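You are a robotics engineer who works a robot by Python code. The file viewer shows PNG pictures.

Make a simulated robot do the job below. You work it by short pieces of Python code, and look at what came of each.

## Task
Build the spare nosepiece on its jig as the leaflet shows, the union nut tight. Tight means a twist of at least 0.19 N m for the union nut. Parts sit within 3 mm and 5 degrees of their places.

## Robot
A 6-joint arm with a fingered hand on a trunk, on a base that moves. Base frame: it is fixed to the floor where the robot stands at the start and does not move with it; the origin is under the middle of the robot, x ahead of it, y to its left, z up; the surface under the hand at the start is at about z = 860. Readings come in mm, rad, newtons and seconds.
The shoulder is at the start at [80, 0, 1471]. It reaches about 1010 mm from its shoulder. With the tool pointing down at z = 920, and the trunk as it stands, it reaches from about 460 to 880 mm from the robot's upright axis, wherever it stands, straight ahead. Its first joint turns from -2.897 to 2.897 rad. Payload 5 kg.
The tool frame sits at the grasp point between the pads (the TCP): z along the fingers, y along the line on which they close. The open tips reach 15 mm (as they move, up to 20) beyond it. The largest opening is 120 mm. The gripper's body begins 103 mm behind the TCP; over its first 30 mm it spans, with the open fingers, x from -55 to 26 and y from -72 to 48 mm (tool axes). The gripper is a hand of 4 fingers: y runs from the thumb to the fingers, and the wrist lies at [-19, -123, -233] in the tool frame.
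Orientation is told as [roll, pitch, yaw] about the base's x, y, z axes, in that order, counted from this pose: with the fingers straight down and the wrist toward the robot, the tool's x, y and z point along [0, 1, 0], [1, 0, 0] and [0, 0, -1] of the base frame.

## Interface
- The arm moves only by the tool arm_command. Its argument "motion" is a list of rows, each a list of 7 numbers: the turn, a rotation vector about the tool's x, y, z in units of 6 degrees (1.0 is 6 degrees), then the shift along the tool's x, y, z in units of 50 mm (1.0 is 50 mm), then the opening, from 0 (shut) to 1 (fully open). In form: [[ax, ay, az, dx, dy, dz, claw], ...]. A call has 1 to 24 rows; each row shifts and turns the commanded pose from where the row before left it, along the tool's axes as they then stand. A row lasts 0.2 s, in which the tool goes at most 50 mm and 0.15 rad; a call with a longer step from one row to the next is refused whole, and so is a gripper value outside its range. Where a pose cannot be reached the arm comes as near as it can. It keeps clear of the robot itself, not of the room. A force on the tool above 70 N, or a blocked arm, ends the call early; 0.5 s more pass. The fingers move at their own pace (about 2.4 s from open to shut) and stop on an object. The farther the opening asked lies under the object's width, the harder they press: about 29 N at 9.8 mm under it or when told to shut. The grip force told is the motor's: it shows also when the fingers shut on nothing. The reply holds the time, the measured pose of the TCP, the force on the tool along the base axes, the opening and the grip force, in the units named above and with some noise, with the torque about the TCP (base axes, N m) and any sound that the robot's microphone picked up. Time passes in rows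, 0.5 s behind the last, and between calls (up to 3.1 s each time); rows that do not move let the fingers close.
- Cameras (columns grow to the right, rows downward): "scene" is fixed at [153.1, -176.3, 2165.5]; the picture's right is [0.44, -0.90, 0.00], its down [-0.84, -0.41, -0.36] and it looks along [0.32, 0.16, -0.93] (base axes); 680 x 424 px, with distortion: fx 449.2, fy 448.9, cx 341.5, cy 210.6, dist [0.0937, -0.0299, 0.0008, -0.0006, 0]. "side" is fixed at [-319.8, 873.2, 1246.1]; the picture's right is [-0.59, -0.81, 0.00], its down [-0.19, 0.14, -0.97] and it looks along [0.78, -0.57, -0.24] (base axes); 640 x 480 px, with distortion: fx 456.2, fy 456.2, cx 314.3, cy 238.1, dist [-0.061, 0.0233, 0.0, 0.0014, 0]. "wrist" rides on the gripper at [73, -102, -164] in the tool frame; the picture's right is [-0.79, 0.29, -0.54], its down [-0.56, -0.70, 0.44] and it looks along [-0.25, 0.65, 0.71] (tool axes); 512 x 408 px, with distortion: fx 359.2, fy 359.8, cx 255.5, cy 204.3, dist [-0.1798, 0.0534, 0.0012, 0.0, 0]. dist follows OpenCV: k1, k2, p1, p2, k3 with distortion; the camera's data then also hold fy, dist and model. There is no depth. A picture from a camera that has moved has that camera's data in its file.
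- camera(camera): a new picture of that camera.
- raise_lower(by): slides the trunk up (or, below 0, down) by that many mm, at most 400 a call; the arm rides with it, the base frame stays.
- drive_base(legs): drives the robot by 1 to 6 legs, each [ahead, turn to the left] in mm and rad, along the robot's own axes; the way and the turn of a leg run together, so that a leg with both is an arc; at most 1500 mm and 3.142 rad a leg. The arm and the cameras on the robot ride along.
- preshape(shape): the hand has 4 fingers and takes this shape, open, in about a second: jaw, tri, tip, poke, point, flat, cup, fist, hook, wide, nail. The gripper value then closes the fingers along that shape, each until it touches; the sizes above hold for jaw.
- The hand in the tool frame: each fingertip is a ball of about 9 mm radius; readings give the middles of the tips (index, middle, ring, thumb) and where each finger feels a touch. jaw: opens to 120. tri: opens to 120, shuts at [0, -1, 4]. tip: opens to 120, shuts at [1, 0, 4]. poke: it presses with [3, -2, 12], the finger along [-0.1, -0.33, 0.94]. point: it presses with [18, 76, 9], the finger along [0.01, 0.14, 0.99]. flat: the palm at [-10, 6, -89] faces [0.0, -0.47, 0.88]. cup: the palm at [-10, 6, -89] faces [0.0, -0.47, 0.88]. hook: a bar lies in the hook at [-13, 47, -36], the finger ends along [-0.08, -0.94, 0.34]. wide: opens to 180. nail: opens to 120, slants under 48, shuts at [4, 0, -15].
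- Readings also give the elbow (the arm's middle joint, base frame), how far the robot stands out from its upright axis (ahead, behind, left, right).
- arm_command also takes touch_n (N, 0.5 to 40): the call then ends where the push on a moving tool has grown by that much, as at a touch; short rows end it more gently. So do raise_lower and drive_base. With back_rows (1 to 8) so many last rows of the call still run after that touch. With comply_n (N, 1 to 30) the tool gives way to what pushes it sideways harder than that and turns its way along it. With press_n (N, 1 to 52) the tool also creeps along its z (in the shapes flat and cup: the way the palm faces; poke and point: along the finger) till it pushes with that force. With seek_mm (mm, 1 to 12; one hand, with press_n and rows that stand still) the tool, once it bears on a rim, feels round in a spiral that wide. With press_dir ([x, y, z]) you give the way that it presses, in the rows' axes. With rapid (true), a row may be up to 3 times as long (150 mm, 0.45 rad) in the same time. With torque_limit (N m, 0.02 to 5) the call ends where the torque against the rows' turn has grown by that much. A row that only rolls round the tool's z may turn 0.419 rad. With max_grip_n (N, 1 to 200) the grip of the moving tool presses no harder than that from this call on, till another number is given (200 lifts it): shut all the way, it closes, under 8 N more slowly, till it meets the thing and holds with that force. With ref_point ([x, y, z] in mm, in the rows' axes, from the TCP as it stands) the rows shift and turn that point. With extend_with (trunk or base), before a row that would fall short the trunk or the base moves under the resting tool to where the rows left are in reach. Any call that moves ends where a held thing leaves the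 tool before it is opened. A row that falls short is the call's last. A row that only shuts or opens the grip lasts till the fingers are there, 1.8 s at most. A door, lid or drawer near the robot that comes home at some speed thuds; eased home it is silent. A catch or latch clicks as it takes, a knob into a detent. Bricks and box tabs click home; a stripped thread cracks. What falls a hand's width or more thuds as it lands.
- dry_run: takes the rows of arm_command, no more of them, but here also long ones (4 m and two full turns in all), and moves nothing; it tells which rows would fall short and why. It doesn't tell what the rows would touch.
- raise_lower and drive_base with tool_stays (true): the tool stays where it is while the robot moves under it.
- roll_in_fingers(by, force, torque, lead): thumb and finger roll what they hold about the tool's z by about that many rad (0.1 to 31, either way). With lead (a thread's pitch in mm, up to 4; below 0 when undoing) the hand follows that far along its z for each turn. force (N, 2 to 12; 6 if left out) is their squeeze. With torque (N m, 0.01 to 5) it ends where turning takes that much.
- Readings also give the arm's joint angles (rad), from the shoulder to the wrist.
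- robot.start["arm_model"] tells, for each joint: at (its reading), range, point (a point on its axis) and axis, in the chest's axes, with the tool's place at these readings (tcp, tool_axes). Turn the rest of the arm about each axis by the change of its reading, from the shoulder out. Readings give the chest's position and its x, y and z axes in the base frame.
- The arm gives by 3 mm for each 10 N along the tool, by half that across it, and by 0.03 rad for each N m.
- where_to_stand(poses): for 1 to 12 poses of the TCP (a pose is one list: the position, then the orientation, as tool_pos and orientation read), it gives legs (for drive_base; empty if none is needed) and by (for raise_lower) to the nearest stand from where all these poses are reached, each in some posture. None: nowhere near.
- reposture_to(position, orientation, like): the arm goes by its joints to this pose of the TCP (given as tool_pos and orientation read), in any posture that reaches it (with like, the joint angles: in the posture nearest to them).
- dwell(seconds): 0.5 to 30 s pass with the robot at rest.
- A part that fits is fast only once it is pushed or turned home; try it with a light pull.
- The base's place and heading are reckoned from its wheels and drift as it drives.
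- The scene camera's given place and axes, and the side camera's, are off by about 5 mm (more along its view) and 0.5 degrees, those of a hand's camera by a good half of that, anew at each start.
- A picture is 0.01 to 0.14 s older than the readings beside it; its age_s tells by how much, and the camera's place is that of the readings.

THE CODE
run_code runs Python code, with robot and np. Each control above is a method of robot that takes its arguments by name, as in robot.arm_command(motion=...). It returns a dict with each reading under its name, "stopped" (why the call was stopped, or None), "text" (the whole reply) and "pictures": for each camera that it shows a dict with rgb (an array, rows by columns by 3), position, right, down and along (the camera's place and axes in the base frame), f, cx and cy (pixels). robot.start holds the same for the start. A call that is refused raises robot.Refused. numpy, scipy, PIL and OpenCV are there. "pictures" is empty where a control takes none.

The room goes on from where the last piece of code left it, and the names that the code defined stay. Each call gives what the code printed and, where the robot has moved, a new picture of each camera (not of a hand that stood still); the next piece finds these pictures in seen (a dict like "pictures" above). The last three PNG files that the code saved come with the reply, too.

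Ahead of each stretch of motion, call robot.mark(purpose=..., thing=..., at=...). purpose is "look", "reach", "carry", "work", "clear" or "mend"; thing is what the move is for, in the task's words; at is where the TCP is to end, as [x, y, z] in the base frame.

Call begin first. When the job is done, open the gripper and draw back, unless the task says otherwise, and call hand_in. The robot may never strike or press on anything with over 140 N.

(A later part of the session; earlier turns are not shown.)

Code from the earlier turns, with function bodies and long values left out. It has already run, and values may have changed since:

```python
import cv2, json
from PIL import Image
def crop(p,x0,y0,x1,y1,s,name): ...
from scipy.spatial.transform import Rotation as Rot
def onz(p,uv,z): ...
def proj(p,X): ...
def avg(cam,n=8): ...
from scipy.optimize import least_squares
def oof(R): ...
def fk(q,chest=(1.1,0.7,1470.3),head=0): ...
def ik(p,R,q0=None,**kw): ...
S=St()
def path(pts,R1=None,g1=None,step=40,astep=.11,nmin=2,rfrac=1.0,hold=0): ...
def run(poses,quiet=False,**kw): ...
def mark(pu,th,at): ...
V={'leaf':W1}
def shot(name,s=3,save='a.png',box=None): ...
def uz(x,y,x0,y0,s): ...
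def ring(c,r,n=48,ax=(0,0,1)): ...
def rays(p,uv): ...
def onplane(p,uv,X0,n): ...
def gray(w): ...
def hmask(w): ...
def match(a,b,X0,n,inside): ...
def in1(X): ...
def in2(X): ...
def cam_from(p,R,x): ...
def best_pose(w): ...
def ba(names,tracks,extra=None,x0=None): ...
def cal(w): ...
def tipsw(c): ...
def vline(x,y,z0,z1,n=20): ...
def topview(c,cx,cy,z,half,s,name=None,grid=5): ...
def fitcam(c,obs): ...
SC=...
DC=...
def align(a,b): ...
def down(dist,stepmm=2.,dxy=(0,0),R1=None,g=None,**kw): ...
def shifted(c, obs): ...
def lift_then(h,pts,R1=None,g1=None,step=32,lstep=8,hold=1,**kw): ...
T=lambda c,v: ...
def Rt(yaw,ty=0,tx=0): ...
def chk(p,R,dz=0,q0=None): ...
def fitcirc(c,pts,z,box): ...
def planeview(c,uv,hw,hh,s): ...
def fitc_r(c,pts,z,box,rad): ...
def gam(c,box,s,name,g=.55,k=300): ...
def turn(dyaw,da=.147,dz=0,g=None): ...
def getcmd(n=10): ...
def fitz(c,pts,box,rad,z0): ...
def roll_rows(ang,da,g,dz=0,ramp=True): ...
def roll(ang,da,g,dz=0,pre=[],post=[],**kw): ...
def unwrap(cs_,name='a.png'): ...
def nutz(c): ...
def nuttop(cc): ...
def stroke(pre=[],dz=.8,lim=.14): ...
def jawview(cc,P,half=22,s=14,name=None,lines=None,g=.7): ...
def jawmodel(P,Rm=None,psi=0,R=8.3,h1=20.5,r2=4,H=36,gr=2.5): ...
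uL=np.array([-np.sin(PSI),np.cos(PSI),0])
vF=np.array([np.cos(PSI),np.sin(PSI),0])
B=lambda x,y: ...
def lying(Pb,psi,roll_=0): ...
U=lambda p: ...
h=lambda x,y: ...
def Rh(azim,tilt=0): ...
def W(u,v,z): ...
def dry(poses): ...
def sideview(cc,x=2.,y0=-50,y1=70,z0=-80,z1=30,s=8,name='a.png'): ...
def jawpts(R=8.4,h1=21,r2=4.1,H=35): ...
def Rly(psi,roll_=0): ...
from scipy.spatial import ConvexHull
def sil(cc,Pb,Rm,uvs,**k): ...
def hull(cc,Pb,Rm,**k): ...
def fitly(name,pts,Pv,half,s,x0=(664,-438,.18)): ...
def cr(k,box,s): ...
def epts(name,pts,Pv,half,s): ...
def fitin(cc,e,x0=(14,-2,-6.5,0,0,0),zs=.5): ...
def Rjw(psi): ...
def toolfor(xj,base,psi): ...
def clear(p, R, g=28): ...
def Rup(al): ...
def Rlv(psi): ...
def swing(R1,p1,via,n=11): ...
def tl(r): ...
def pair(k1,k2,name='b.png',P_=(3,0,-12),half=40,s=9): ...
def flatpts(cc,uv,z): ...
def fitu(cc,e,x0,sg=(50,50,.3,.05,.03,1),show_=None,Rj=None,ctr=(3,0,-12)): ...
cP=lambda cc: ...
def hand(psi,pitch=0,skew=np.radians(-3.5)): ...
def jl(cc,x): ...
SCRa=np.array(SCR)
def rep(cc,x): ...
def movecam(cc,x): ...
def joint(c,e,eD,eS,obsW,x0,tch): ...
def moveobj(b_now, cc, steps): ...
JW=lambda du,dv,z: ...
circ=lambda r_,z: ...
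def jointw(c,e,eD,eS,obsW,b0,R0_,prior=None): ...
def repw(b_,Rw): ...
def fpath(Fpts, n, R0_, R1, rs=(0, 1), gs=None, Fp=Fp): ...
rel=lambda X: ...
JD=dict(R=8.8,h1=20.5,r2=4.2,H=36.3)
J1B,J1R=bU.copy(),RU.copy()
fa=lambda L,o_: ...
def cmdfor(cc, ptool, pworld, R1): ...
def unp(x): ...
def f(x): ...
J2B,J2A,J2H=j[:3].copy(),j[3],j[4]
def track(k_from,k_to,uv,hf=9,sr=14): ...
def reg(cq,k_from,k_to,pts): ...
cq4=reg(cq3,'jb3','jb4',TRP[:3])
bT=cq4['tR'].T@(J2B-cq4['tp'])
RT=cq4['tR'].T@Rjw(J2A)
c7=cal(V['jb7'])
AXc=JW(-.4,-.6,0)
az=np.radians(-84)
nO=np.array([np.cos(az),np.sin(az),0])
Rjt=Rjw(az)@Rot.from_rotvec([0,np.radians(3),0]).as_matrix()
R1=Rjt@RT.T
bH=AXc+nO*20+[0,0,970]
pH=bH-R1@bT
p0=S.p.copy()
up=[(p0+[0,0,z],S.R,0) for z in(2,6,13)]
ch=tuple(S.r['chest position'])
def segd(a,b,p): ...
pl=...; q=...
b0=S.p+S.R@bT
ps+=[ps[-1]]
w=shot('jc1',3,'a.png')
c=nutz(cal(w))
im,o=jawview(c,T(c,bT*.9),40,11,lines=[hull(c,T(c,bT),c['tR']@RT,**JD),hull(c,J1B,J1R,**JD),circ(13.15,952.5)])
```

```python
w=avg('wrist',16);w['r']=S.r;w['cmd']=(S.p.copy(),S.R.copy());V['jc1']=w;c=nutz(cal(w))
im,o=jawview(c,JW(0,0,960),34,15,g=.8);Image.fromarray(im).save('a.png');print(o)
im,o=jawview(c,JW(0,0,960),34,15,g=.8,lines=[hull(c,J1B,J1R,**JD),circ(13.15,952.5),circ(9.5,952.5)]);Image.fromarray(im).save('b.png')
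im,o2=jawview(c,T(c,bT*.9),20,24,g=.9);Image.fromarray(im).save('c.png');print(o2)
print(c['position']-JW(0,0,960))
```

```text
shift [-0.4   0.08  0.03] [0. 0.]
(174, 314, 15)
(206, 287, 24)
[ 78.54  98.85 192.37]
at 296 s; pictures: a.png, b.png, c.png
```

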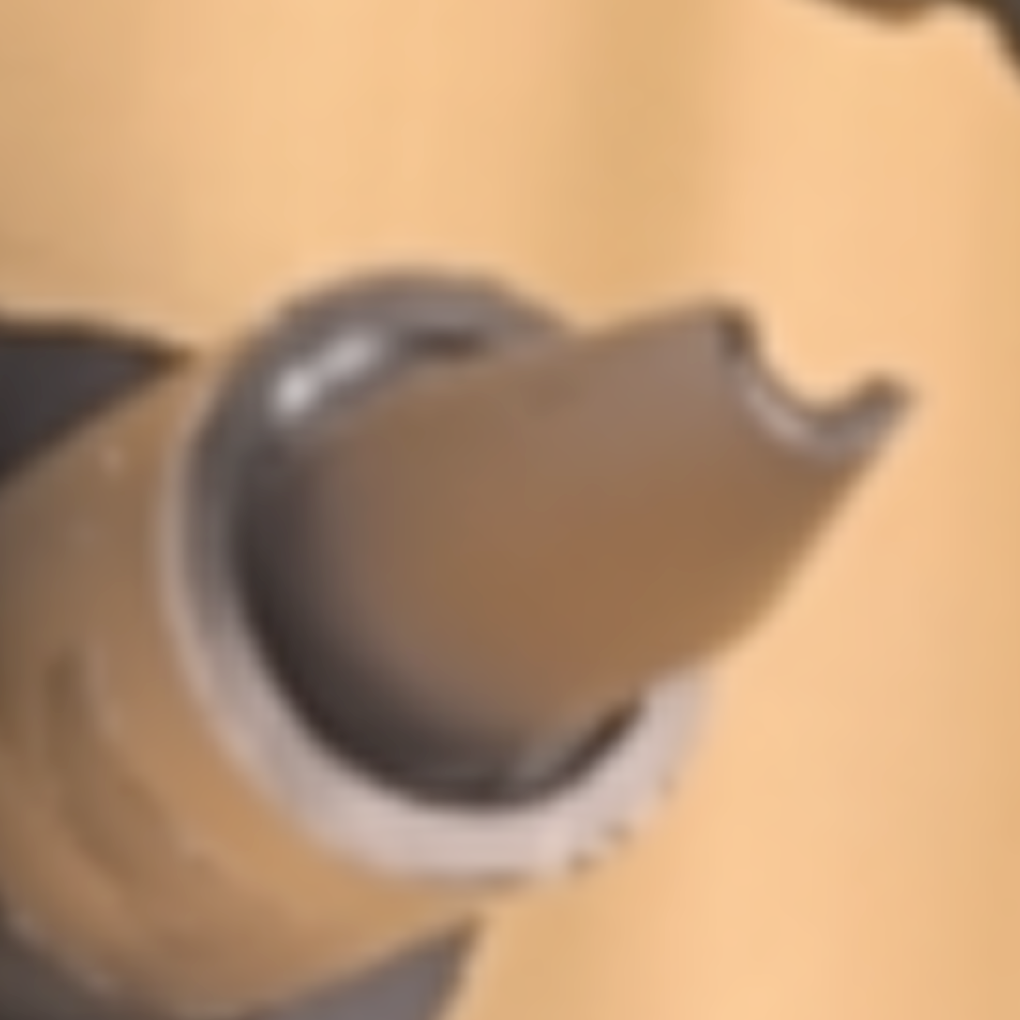

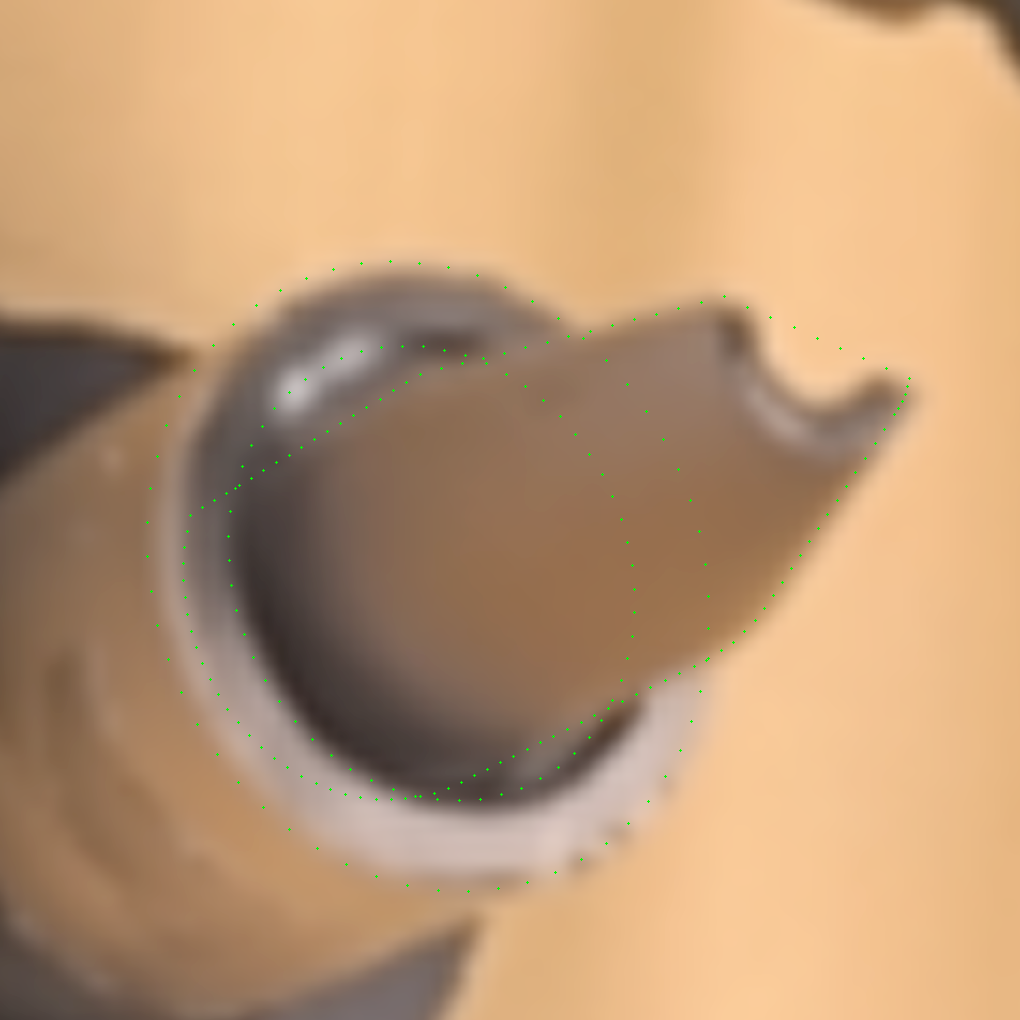

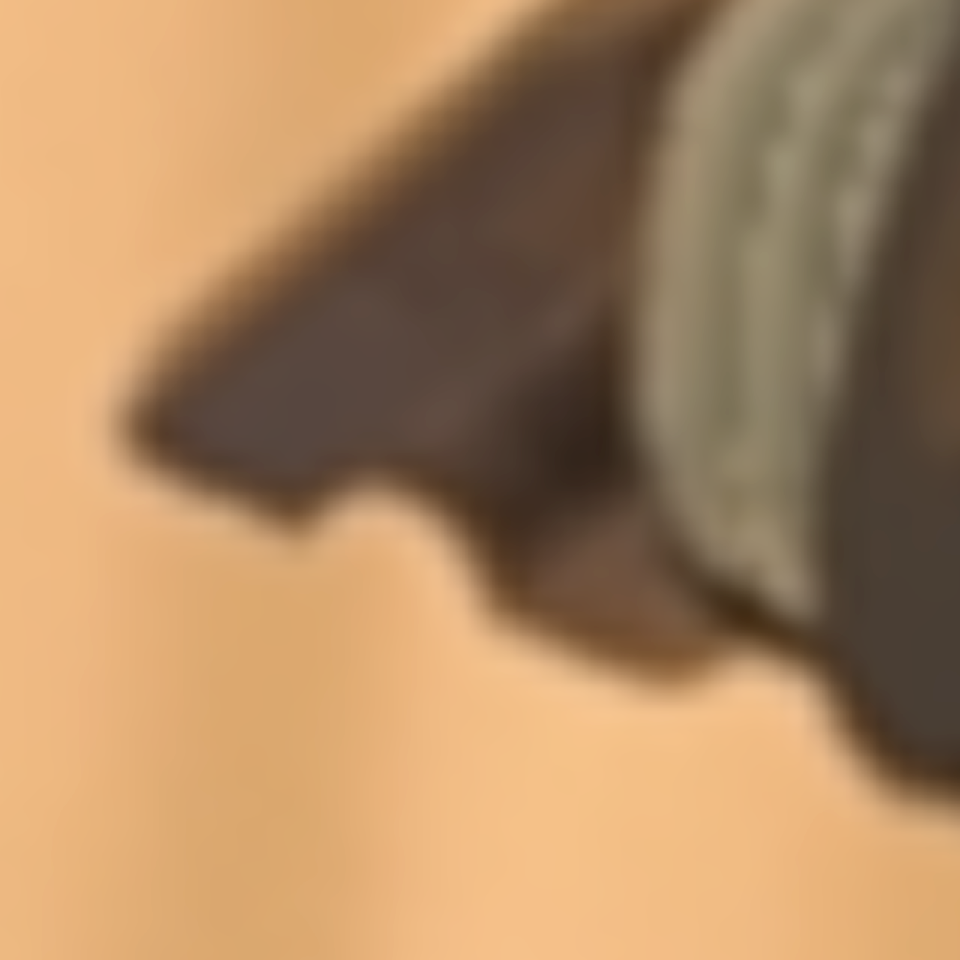

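```python
px=lambda q,o:(np.array(q,float)+.5)/o[2]-.5+o[:2]
oA=(174,314,15);oC=(206,287,24)
def fitcirc(P):
    s=least_squares(lambda x:np.linalg.norm(P[:,:2]-x[:2],axis=1)-x[2],np.r_[P[:,:2].mean(0),10]);return rel(np.r_[s.x[:2],P[0,2]]),s.x[2].round(2),s.fun.round(1)
inn=np.array([onz(c,px(q,oA),952.5) for q in [(233,540),(258,635),(325,738),(400,793),(470,810),(560,787),(645,705),(440,328)]]);print('inner',fitcirc(inn))
out=np.array([onz(c,px(q,oA),952.3) for q in [(158,530),(185,680),(290,815),(400,874),(470,882),(570,866),(680,775),(708,690),(420,268),(300,298),(520,295)]]);print('outer',fitcirc(out))
a_,b_=[onz(c,px(q,oA),981.5) for q in[(722,303),(914,388)]];print('j1 top',rel(a_),rel(b_),rel((a_+b_)/2),np.linalg.norm(a_-b_),np.degrees(np.arctan2(*(a_-b_)[1::-1]))+90)
print('j1 groove',[rel(onz(c,px(q,oA),981.5)) for q in[(748,318),(775,380),(820,403),(855,392),(880,377),(830,462)]])
zb=T(c,bT)[2];P2=np.array([onz(c,px(q,oC),zb) for q in[(118,442),(297,535),(495,612),(678,690)]]);print('j2',[rel(p) for p in P2],rel(P2.mean(0)),np.linalg.norm(P2[0]-P2[3]),np.linalg.norm(P2[1]-P2[2]),np.degrees(np.arctan2(*(P2[0]-P2[3])[1::-1]))-90)
print('groove',[rel(onz(c,px(q,oC),zb)) for q in[(335,500),(375,482),(420,500),(460,550)]])
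print('model',rel(T(c,bT)),rel(J1B))
```

```text
inner (array([ -1. ,  -0.5, 952.5]), np.float64(10.11), array([ 0.2, -0.1, -0.1,  0. ,  0.1, -0.1,  0.1, -0.1]))
outer (array([ -0.6,  -0.1, 952.3]), np.float64(12.99), array([ 0.2,  0.2, -0.1, -0.1, -0.2, -0. ,  0.3,  0. , -0. , -0.2, -0. ]))
j1 top [  3.5  -1.5 981.5] [ -5.1  -0.3 981.5] [ -0.8  -0.9 981.5] 8.710443627069608 95.1555297717426
j1 groove [array([  2.4,  -1.2, 981.5]), array([  1. ,   0.9, 981.5]), array([ -1. ,   1.3, 981.5]), array([ -2.5,   0.5, 981.5]), array([ -3.5,  -0.4, 981.5]), array([ -1.6,   3.5, 981.5])]
j2 [array([  7.6, -22. , 972.1]), array([  2.2, -21.1, 972.1]), array([ -3.7, -20.7, 972.1]), array([ -9.4, -20.1, 972.1])] [ -0.8 -21.  972.1] 17.092416887246422 5.987895645267884 -83.15234356154872
groove [array([  1.2, -22.4, 972.1]), array([  0.1, -23.2, 972.1]), array([ -1.3, -23.1, 972.1]), array([ -2.6, -22.1, 972.1])]
model [ -1.1 -21.4 972.1] [ -0.7  -1.2 945.2]
at 296 s; pictures: none, as the robot has not moved
```

```python
bn=P2.mean(0)*.6+T(c,bT)*.4;bT2=c['tR'].T@(bn-c['tp']);cH=c
tg=JW(-.8,-1.3,962.5);print(rel(bn),rel(tg))
pts=[bn,tg+nO*7+[0,0,6.5],tg+nO*.3+[0,0,5],tg]
d=[S.p+(p-bn) for p in pts]
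ps=fpath(d,9,S.R,S.R,Fp=np.zeros(3));ps+=[ps[-1]]
print([rel(p_-S.p+bn).tolist() for p_,_,_ in ps])
mark('carry','second jaw',d[-1])
r=run(ps,max_grip_n=4)
w=avg('wrist',16);w['r']=S.r;w['cmd']=(S.p.copy(),S.R.copy());V['jc2']=w;c=nutz(cal(w))
repw(T(c,bT2),c['tR']@RT)
im,o=jawview(c,JW(0,0,965),36,14,g=.8);Image.fromarray(im).save('a.png');print(o)
cr=lambda r_,z,du=-.8,dv=-.3:circ(r_,z)+du*vF+dv*uL
im,o=jawview(c,JW(0,0,965),36,14,g=.8,lines=[hull(c,J1B+.3*uL,J1R,**JD),hull(c,T(c,bT2),c['tR']@RT,**JD),cr(13,952.3,-.6,-.1),cr(10.1,952.5,-1,-.5)]);Image.fromarray(im).save('b.png')
```

```text
[ -1.  -21.1 972.1] [ -0.8  -1.3 962.5]
[[-1.0, -20.1, 971.8], [-1.2, -17.3, 971.1], [-1.3, -14.1, 970.4], [-1.5, -10.9, 969.6], [-1.4, -7.7, 968.9], [-1.2, -4.5, 968.2], [-0.9, -1.9, 966.4], [-0.8, -1.4, 963.6], [-0.8, -1.3, 962.5], [-0.8, -1.3, 962.5]]
stopped=None; t=298.6; tool_pos=[490.1, -212.7, 996.1]; orientation=[0.002, -0.154, -1.57]; contact_force=[-1.1, -0.6, -0.8]; moment=[0.0, 0.02, -0.01]; finger_gap=2.9; grasp_force=3.8; fingertips=[[2.6, 9.1, 4.9], [-10.9, -4.5, -64.9], [-33.0, -6.6, -74.5], [0.0, -10.8, 3.5]]
   | touch: [[1.8, 2.1, 4.4], -, -, [0.9, -2.7, 5.3]]
   | joints allow a turn about the tool's z of: [0.0, -2.094]
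   cmd [ 490.11 -212.03  995.25] [-0.002, -0.15, -1.574]
shift [ 0.18 -0.51 -0.24] [-0.  -0.2  0.   0.2]
base du,dv,z -1.3 -1.0 962.0 axis u,v [-0.4 -2.6] tilt 2.6 az -83.8
(187, 273, 14)
at 299 s; pictures: scene, wrist, side, a.png, b.png
```

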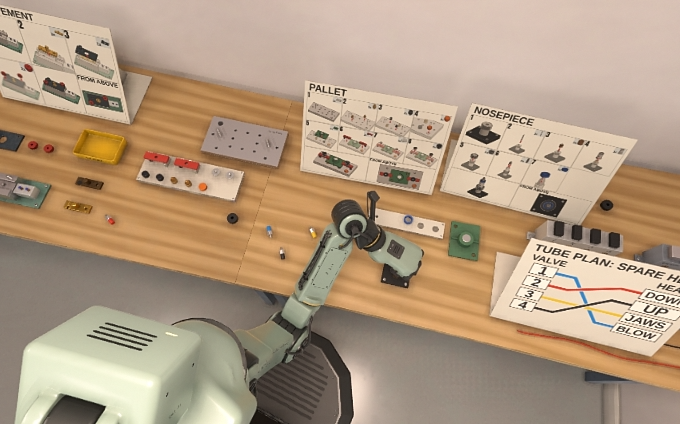

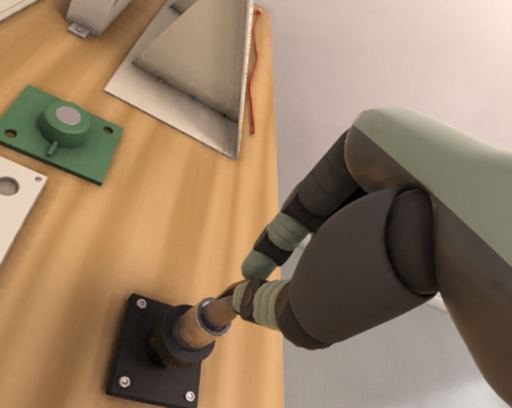

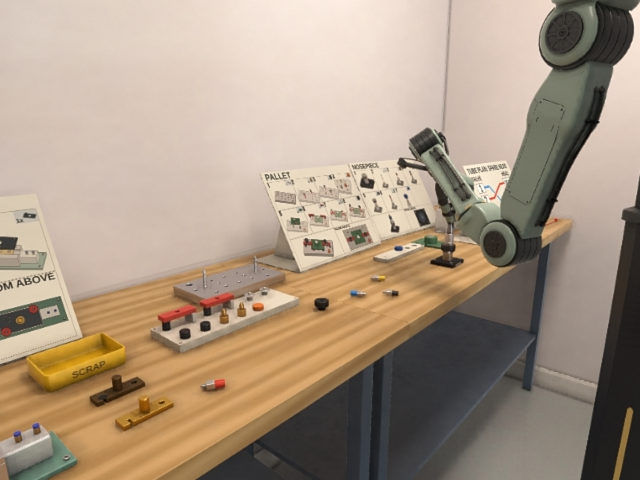

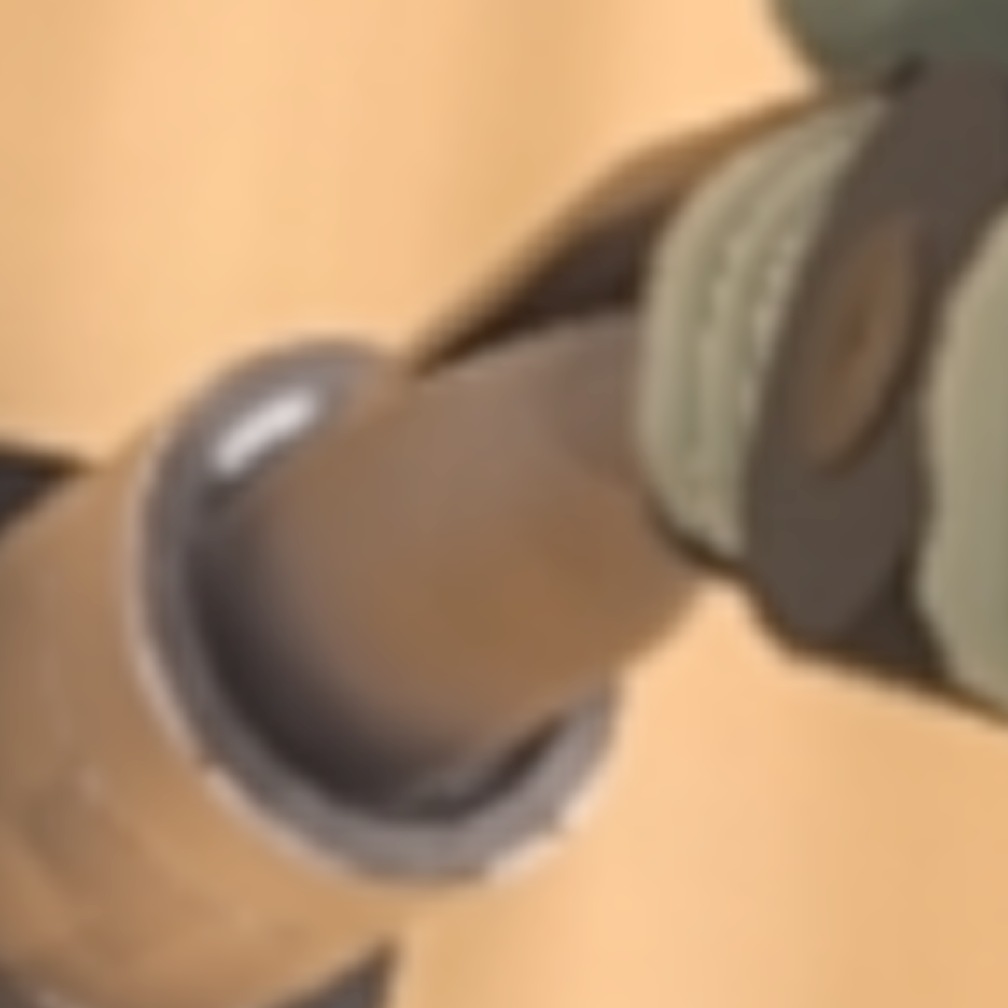

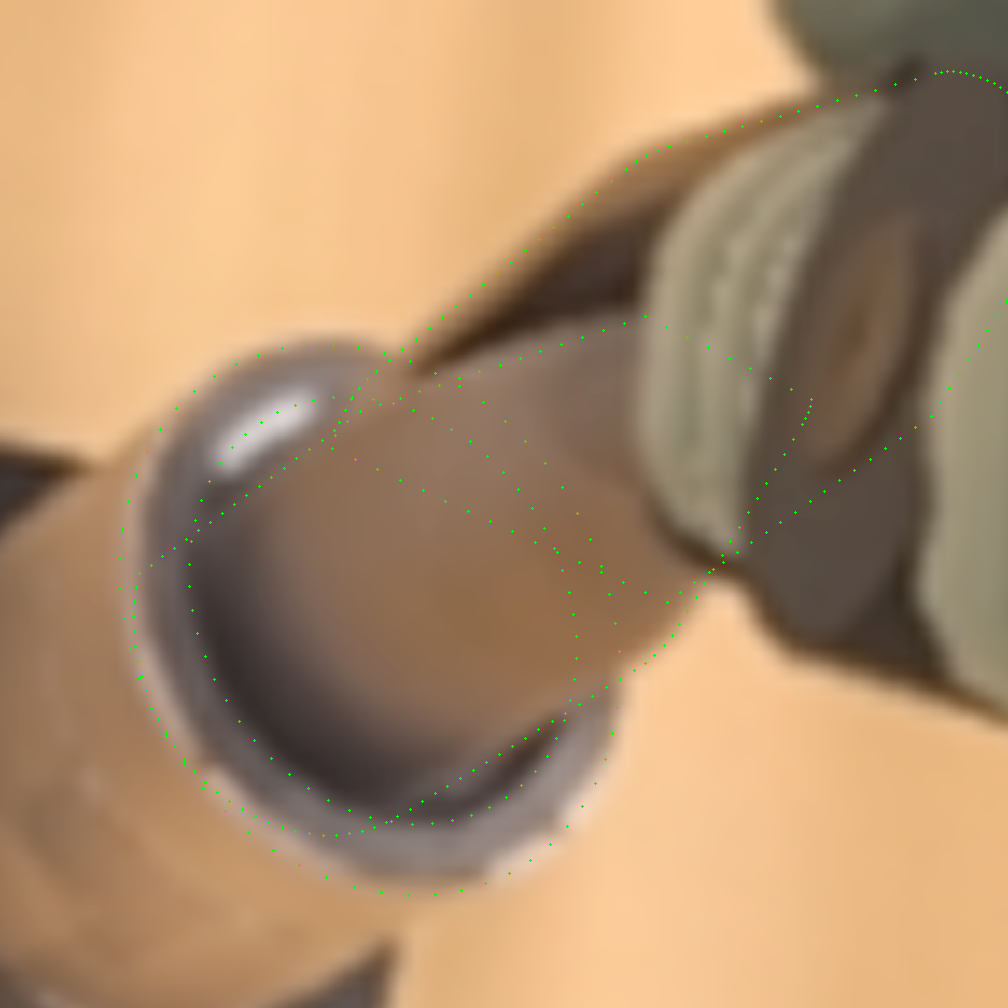

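```python
mark('clear','second jaw',S.p)
r=run([(S.p.copy(),S.R.copy(),.1)])
w=avg('wrist',16);w['r']=S.r;w['cmd']=(S.p.copy(),S.R.copy());V['jc3']=w;c=nutz(cal(w))
im,o=jawview(c,JW(0,0,965),36,14,g=.8);Image.fromarray(im).save('a.png');print(o)
DC['rgb']=avg('side',16)['rgb'];im,o=jawview(DC,JW(0,0,960),22,20,g=.9);Image.fromarray(im).save('b.png')
```

```text
stopped=None; t=300.1; tool_pos=[490.2, -212.7, 996.1]; orientation=[0.002, -0.154, -1.57]; contact_force=[0.1, -1.0, 0.1]; moment=[0.0, 0.01, 0.01]; finger_gap=12.8; grasp_force=0.1; fingertips=[[2.0, 15.5, 5.3], [-10.8, -4.3, -56.3], [-32.8, -7.8, -65.9], [0.1, -15.5, 2.6]]
   | mean force: [-0.15, -0.12, -0.16]
   | joints allow a turn about the tool's z of: [0.0, -2.094]
   cmd [ 490.11 -212.03  995.25] [-0.002, -0.15, -1.574]
shift [ 0.19 -0.59 -0.31] [-0.  -0.3  0.   0.2]
(187, 273, 14)
at 300 s; pictures: scene, wrist, side, a.png, b.png
```

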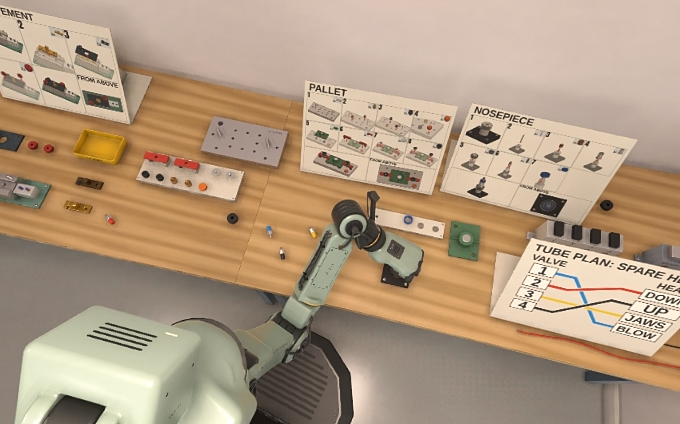

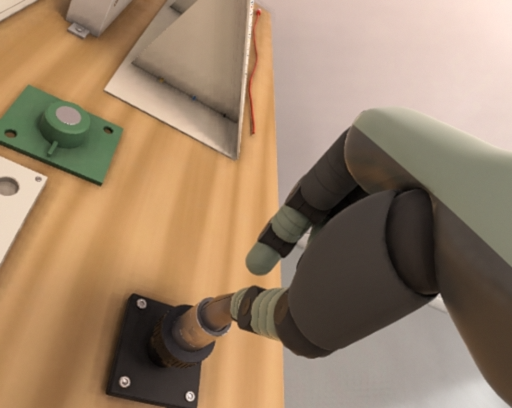

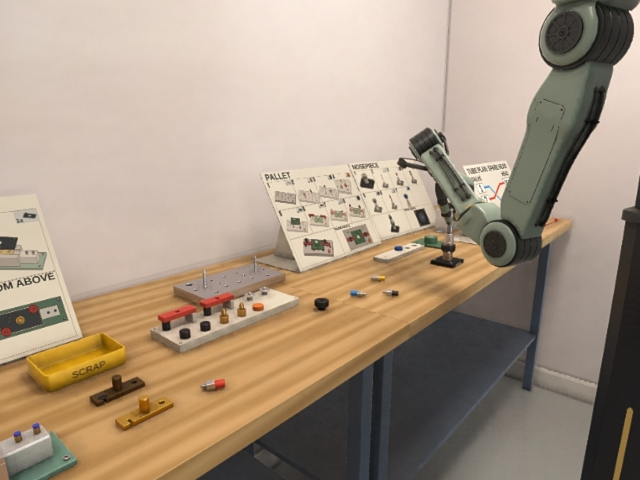

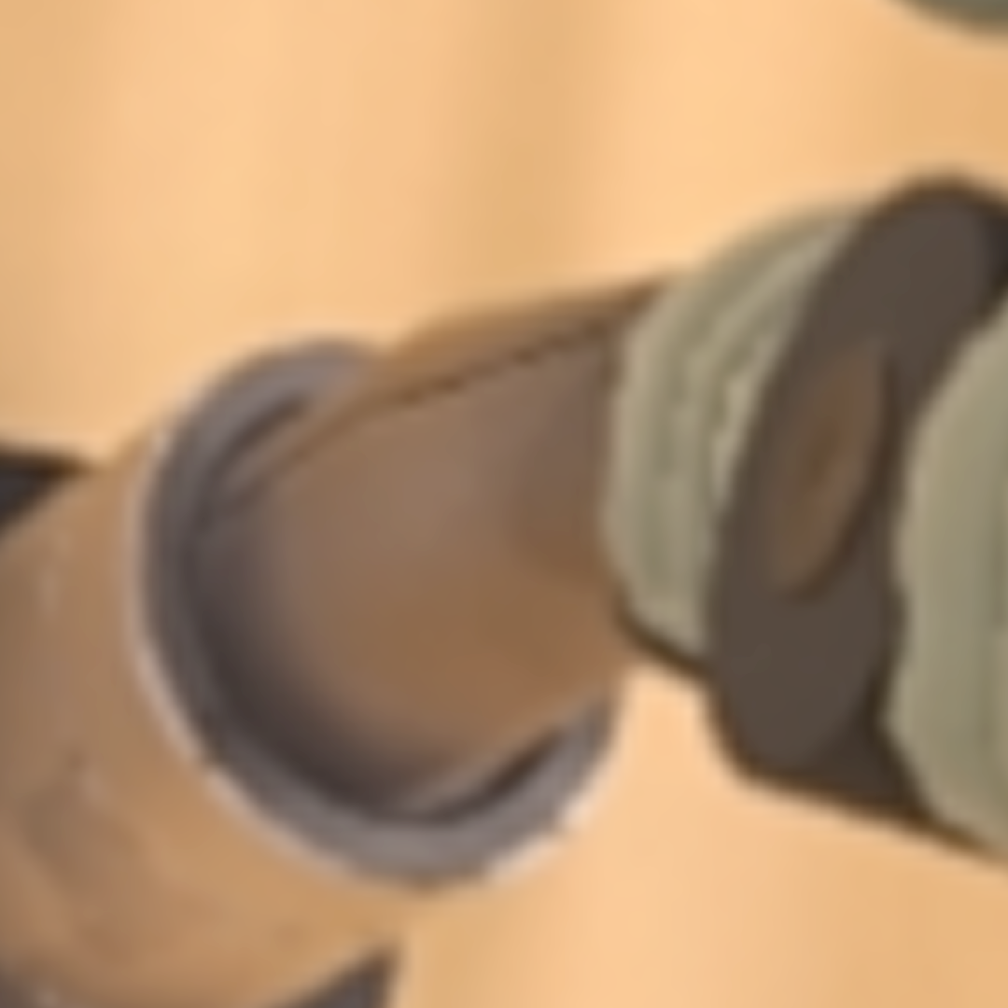

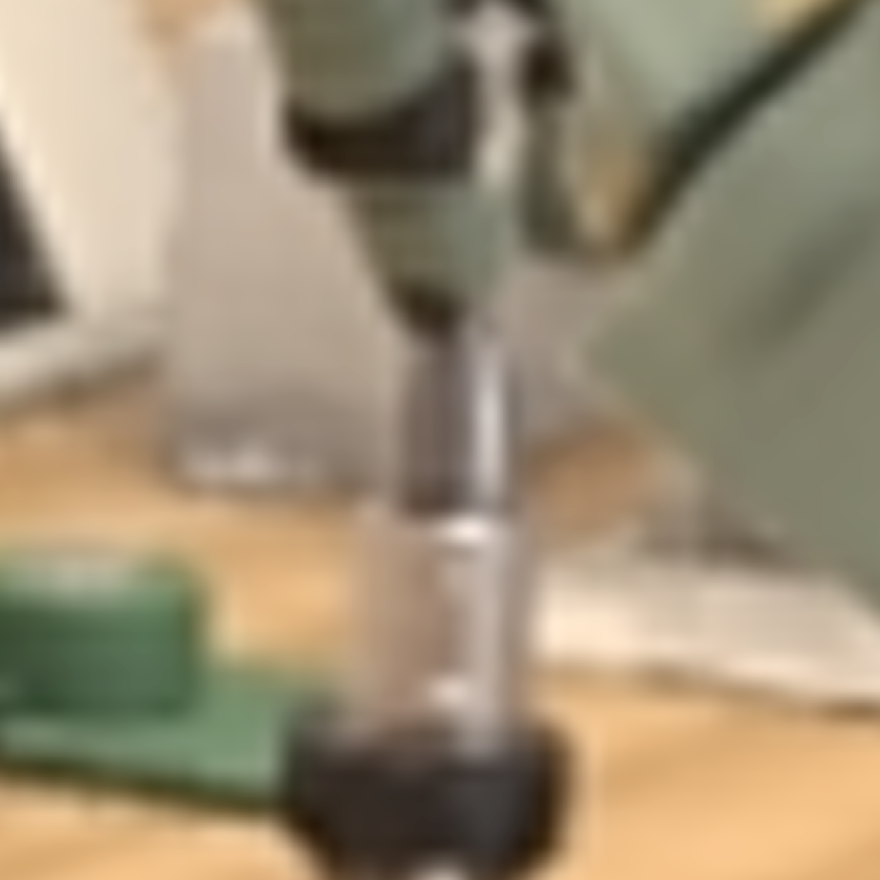

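```python
R1=Rt(-1.57,0,.08);Pp=np.array([1.3,-.2,4.])
p1,R1c=cmdfor(c,Pp,JW(-.8,-.5,972.5),R1);print(p1,oof(R1c))
ps=[(S.p+[0,0,0],S.R.copy(),.26)]+path([p1],R1c,.26,step=7,hold=1)
mark('reach','two jaws',p1)
r=run(ps)
w=avg('wrist',16);w['r']=S.r;w['cmd']=(S.p.copy(),S.R.copy());V['jd1']=w;c=nutz(cal(w))
print(rel(T(c,Pp)),[rel(T(c,f)) for f in np.array(r['fingertips'])[[0,3]]])
im,o=jawview(c,JW(0,0,970),36,14,g=.8);Image.fromarray(im).save('a.png');print(o)
```

```text
[ 489.59 -205.98  974.98] [-0.   -0.07 -1.57]
stopped=None; t=301.9; tool_pos=[489.5, -206.5, 977.1]; orientation=[-0.003, -0.076, -1.571]; contact_force=[0.2, -0.3, -0.6]; moment=[-0.01, 0.01, -0.02]; finger_gap=30.8; grasp_force=0.0; fingertips=[[1.4, 23.9, 5.4], [-11.1, -3.7, -55.1], [-33.1, -7.3, -65.0], [-0.2, -24.6, 3.1]]
   | joints allow a turn about the tool's z of: [0.0, -2.269]
   cmd [ 489.59 -205.98  974.98] [-0.003, -0.074, -1.573]
shift [ 0.21 -0.71 -0.57] [-0.2  0.   0.2  0.3 -0.  -0.4]
[ -0.9  -1.3 971.4] [array([ -6.3, -24.8, 971.9]), array([  3.1,  22.8, 970.4])]
(213, 248, 14)
at 302 s; pictures: scene, wrist, side, a.png
```

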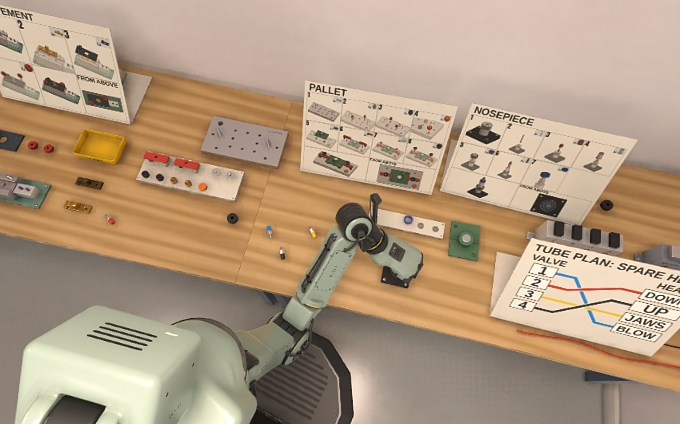

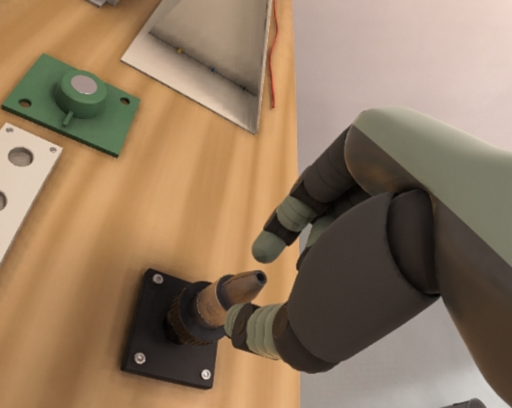

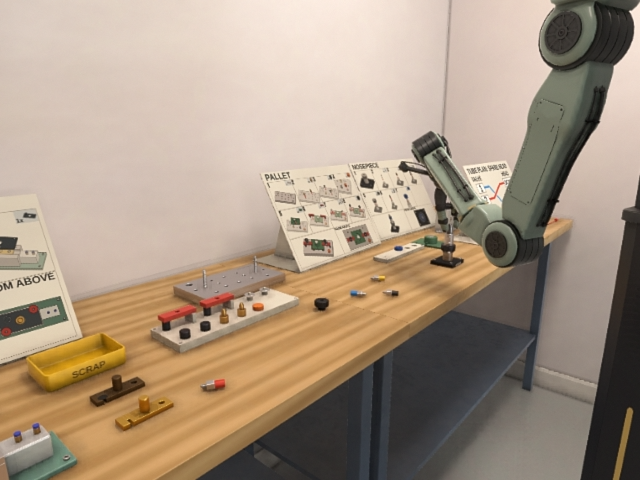

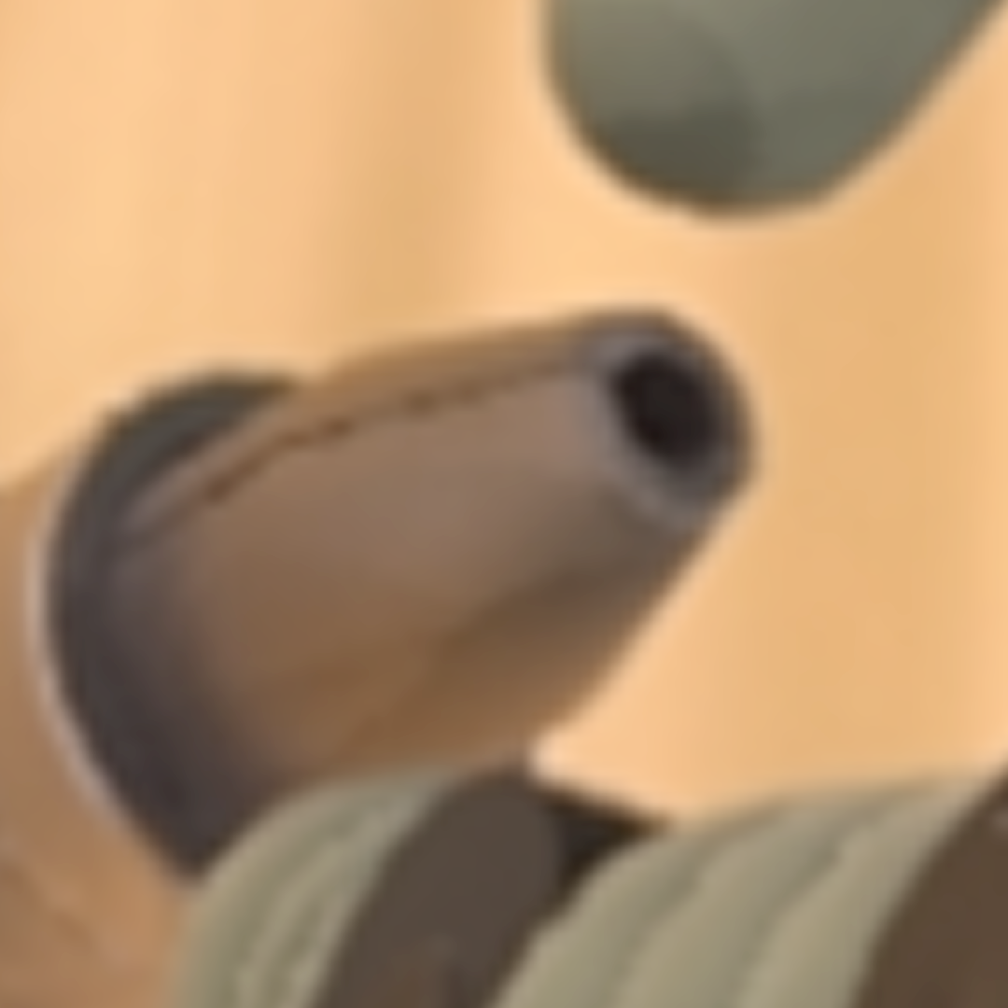

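```python
from scipy.ndimage import map_coordinates
def pairpts(R=8.75,h1=20.5,r2=4.35,H=36.1,fl=.4):
    t=np.linspace(0,2*np.pi,120,endpoint=False)
    o=[]
    for r_,z in[(R,0),(R,h1),(r2,H)]:
        x=r_*np.cos(t);x=np.sign(x)*np.maximum(0,np.abs(x)-fl);o.append(np.c_[x,r_*np.sin(t),np.full(120,z)])
    return np.vstack(o)
def edge(cc,uv,n,ch=0,L=2.5,line=False):
    g=np.asarray(cc['rgb'],float)[...,ch] if ch<3 else np.asarray(cc['rgb'],float).mean(2)
    s=np.arange(-L,L+.01,.1);n=np.array(n,float)/np.linalg.norm(n);t=np.array([-n[1],n[0]])
    pr=np.mean([map_coordinates(g,[(uv[1]+s*n[1]+k*t[1]),(uv[0]+s*n[0]+k*t[0])],order=3) for k in(-1,-.5,0,.5,1)],0)
    if line: d=np.gradient(np.gradient(pr));i=np.argmax(d[3:-3])+3
    else: d=np.abs(np.gradient(pr));i=np.argmax(d)
    return uv+s[i]*n
def fitpair(cc,eS_,eL_,az0,b0=None,free=True):
    b0=JW(-.8,-.5,945.4) if b0 is None else b0
    def mk(x): return b0+np.r_[x[:2],0],Rot.from_rotvec([x[2],x[3],0]).as_matrix()@Rjw(x[4])
    def f(x):
        b,Rm=mk(x);q=proj(cc,pairpts(R=8.75+x[5],r2=4.35+x[5])@Rm.T+b);eq=ConvexHull(q).equations
        r1=(eS_@eq[:,:2].T+eq[:,2]).max(1)
        zz=np.linspace(0,36.1,300);rr=np.interp(zz,[0,20.5,36.1],[8.75,8.75,4.35])
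        r2=[]
        Ls=[proj(cc,np.c_[0*zz,s_*rr,zz]@Rm.T+b) for s_ in(-1,1)]
        L_=min(Ls,key=lambda L:np.mean([np.linalg.norm(L-e,axis=1).min() for e in eL_]))
        for e in eL_:
            i=min(298,np.argmin(np.linalg.norm(L_-e,axis=1)));t=L_[i+1]-L_[i];t/=np.linalg.norm(t);r2.append(t[0]*(e-L_[i])[1]-t[1]*(e-L_[i])[0])
        return np.r_[r1/.25,np.array(r2)/.2,x[:2]/1,x[2:4]/.01,x[5]/.3]
    s=least_squares(f,[0,0,0,0,az0,0],diff_step=None,x_scale=[1,1,.02,.02,.1,.3]);b,Rm=mk(s.x);print(s.fun.round(1),'dR',s.x[5].round(2),'sd az',(np.degrees(np.sqrt(np.linalg.inv(s.jac.T@s.jac)[4,4]))).round(1));repw(b,Rm);return b,Rm
oD=(213,248,14)
eS_=np.array([edge(c,px(q,oD),n) for q,n in[((380,348),(.2,1)),((450,333),(.15,1)),((540,322),(.15,1)),((640,308),(0,1)),((715,345),(1,-1)),((755,440),(1,0)),((720,525),(1,.8)),((670,590),(1,.8)),((620,655),(1,.8)),((580,705),(1,.9)),((215,437),(.6,1))]])
eL_=np.array([edge(c,px(q,oD),n,3,1.6,True) for q,n in[((180,522),(.55,1)),((215,495),(.55,1)),((255,466),(.55,1)),((330,428),(.25,1)),((380,415),(.25,1)),((420,403),(.25,1)),((470,391),(.25,1)),((520,379),(.25,1)),((560,369),(.25,1))]])
bP,RP=fitpair(c,eS_[:-1],eL_,np.radians(96))
im,o=jawview(c,JW(0,0,970),36,14,g=.8,lines=[pairpts()[::3]@RP.T+bP])
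for e in np.vstack([eS_,eL_]): cv2.circle(im,tuple(((e-o[:2]+.5)*14-.5).round().astype(int)),3,(255,0,0),-1)
Image.fromarray(im).save('a.png')
```

```text
[-0.1  0.6  0.4  0.3 -0.1 -1.1  0.   0.3 -0.2 -0.   0.5  1.   0.4 -0.6 -1.5 -1.6  0.8  0.2  1.9  0.6  0.2 -0.6  0.5  0.7] dR 0.22 sd az 0.8
base du,dv,z -0.1 -0.4 945.4 axis u,v [0.4 0.2] tilt 0.4 az 93.2
at 302 s; pictures: a.png
```

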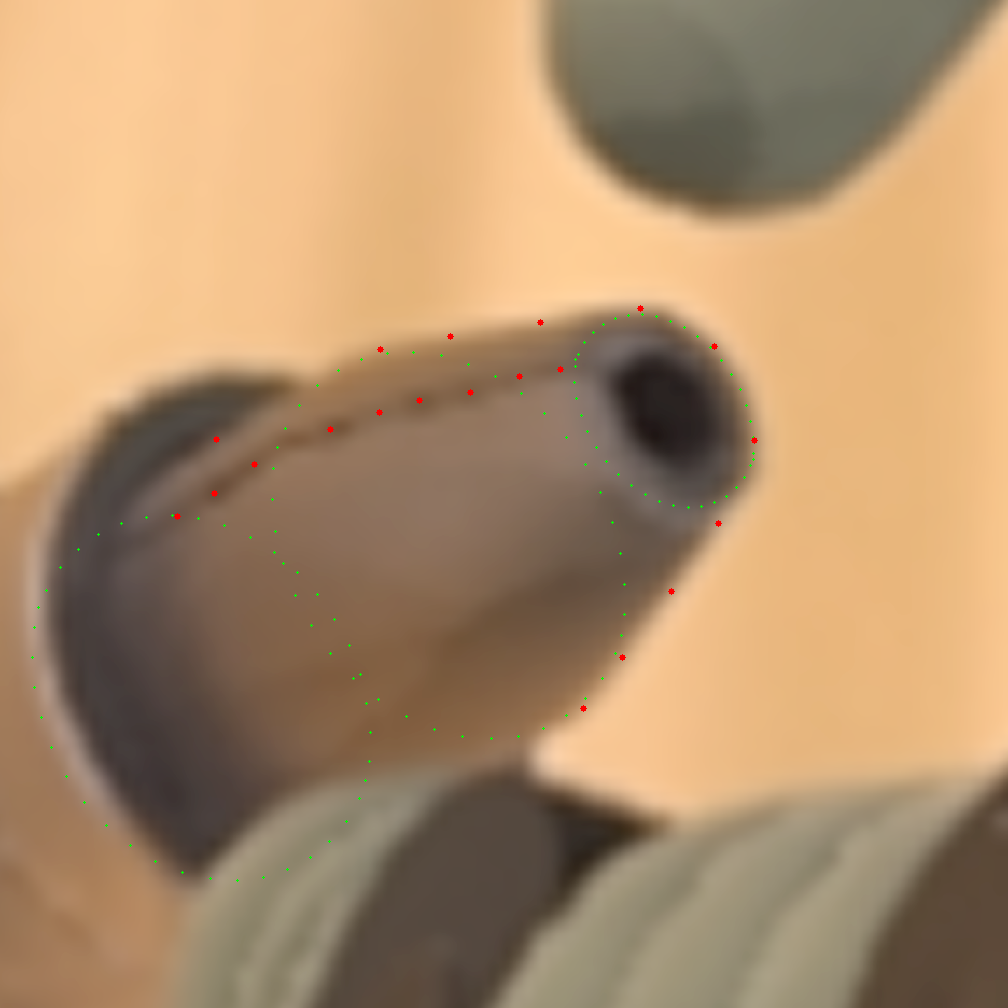

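```python
print([rel(s) for s in SCRa])
ax=JW(-.1,-.35,971.4);p1=S.p+(ax-T(c,[1.0,-.4,4.]))*[1,1,0];print(p1-S.p)
mark('reach','two jaws',p1)
r=run([(p1,S.R.copy(),.12),(p1,S.R.copy(),0),(p1,S.R.copy(),0)],max_grip_n=3)
w=avg('wrist',8);w['r']=S.r;w['cmd']=(S.p.copy(),S.R.copy());V['jd2']=w;c=nutz(cal(w))
print(rel(T(c,[1.0,-.4,4.])))
im,o=jawview(c,JW(0,0,970),36,14,g=.8,lines=[pairpts()[::3]@RP.T+bP]);Image.fromarray(im).save('a.png');print(o)
```

```text
[array([ 26. ,  31.1, 876. ]), array([ 26., -31., 876.]), array([-26.1,  30.9, 876. ]), array([-26. , -30.9, 876. ])]
[0.9  0.93 0.  ]
stopped=None; t=307.4; tool_pos=[490.8, -205.5, 977.3]; orientation=[-0.004, -0.077, -1.57]; contact_force=[-1.0, 1.1, 1.3]; moment=[0.03, -0.01, -0.02]; finger_gap=9.7; grasp_force=3.0; fingertips=[[2.6, 11.9, 4.9], [-11.3, -4.0, -63.0], [-32.6, -7.1, -71.8], [0.1, -15.5, 2.9]]
   | mean force: [0.01, -0.55, 0.88]
   | touch: [[0.4, 5.3, 7.1], -, -, [1.2, -7.7, 6.1]]
   | joints allow a turn about the tool's z of: [0.0, -2.269]
   cmd [ 490.49 -205.05  974.98] [-0.003, -0.074, -1.573]
shift [-0.53 -0.48 -0.59] [-0.  -0.   0.2  0.3 -0.1 -0.3]
[ -0.1  -0.6 972.1]
(214, 249, 14)
at 312 s; pictures: scene, wrist, side, a.png
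```

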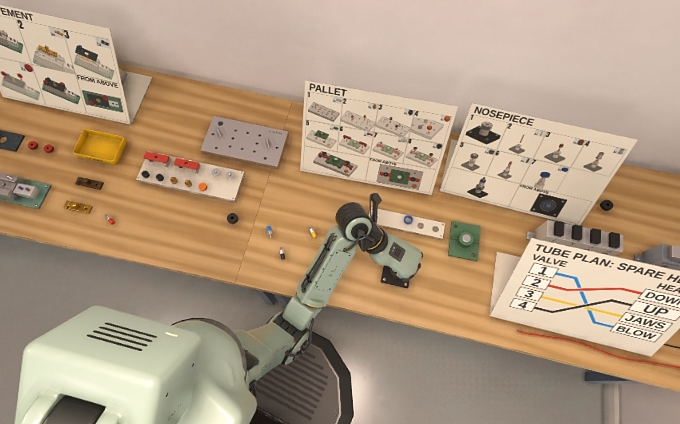

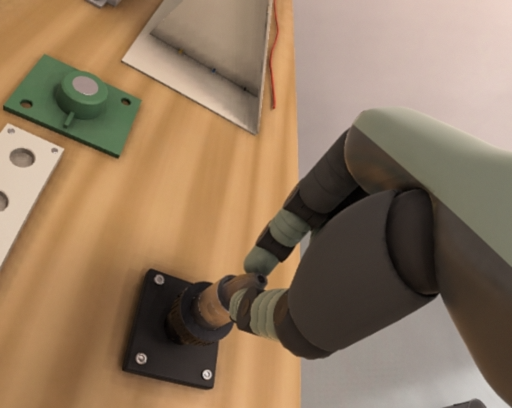

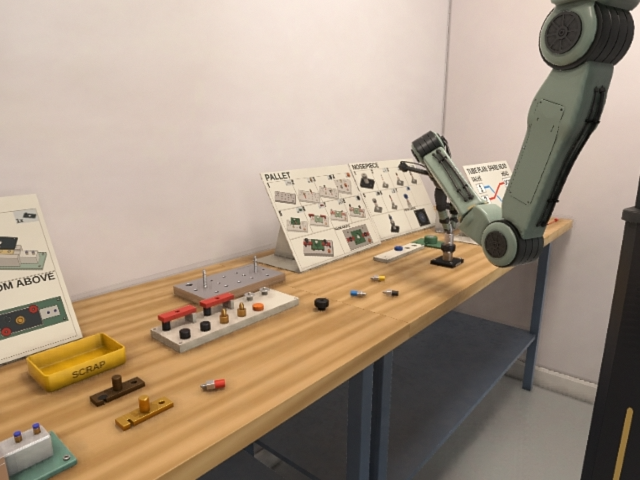

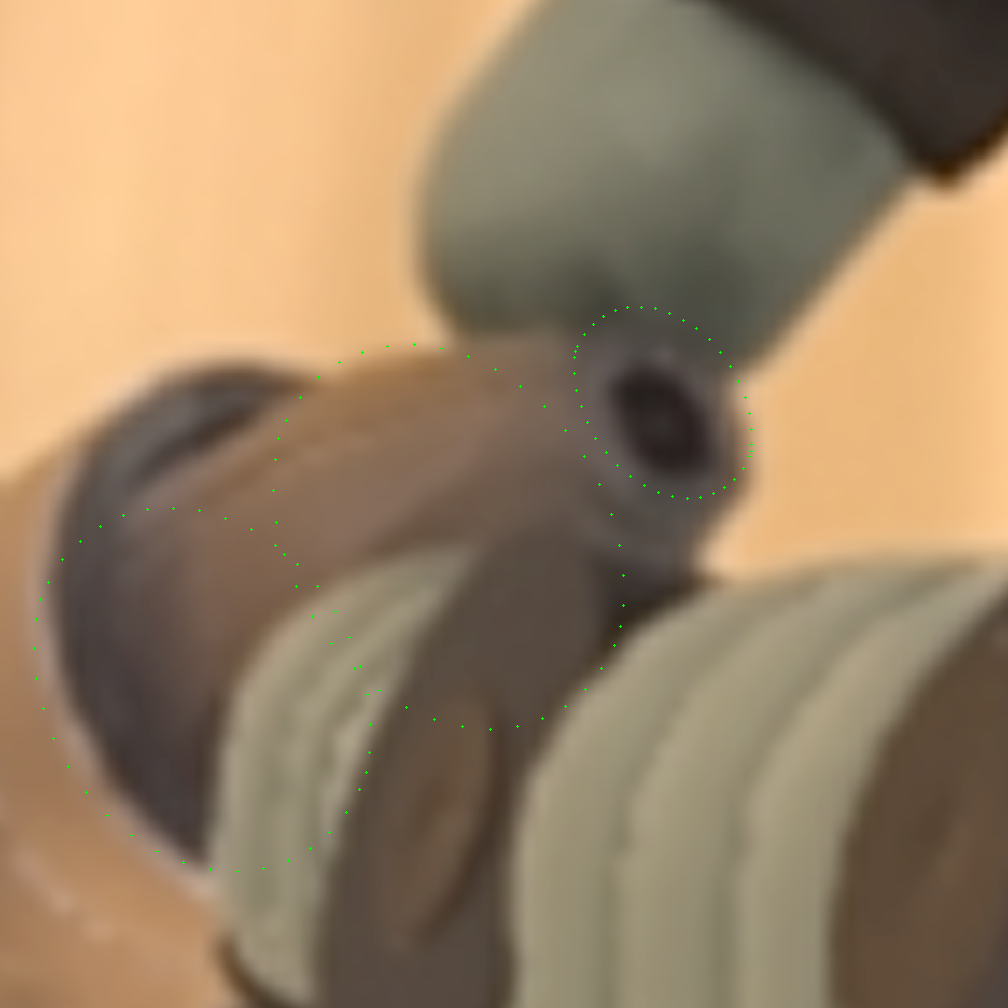

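```python
piv=T(c,[1.0,-1.0,4.])
st=[(piv+nO*.4*f_,np.array([0,0,np.radians(8.5)*f_])) for f_ in(.2,.55,.85,1,1)]
ps=moveobj(piv,c,st);ps+=[(ps[-1][0],ps[-1][1],0),(ps[-1][0],ps[-1][1],.26)]
mark('work','two jaws',ps[-1][0])
r=run(ps,max_grip_n=3)
w=avg('wrist',16);w['r']=S.r;w['cmd']=(S.p.copy(),S.R.copy());V['jd3']=w;c=nutz(cal(w))
im,o=jawview(c,JW(0,0,970),36,14,g=.8);Image.fromarray(im).save('a.png');print(o)
```

```text
stopped=None; t=315.7; tool_pos=[492.5, -204.0, 977.8]; orientation=[-0.005, -0.075, -1.427]; contact_force=[-0.1, -0.3, 1.6]; moment=[-0.03, 0.01, -0.02]; finger_gap=30.3; grasp_force=0.0; fingertips=[[0.4, 24.7, 5.8], [-11.9, -4.2, -56.6], [-33.7, -8.0, -66.0], [-0.2, -26.1, 2.4]]
   | mean force: [-0.14, -0.3, 0.08]
   | joints allow a turn about the tool's z of: [0.175, -2.094]
   cmd [ 490.64 -205.58  974.98] [-0.003, -0.074, -1.425]
shift [-0.66 -0.33 -0.24] [-0.  -0.   0.   0.2  0.  -0.2]
(214, 249, 14)
at 316 s; pictures: scene, wrist, side, a.png
```

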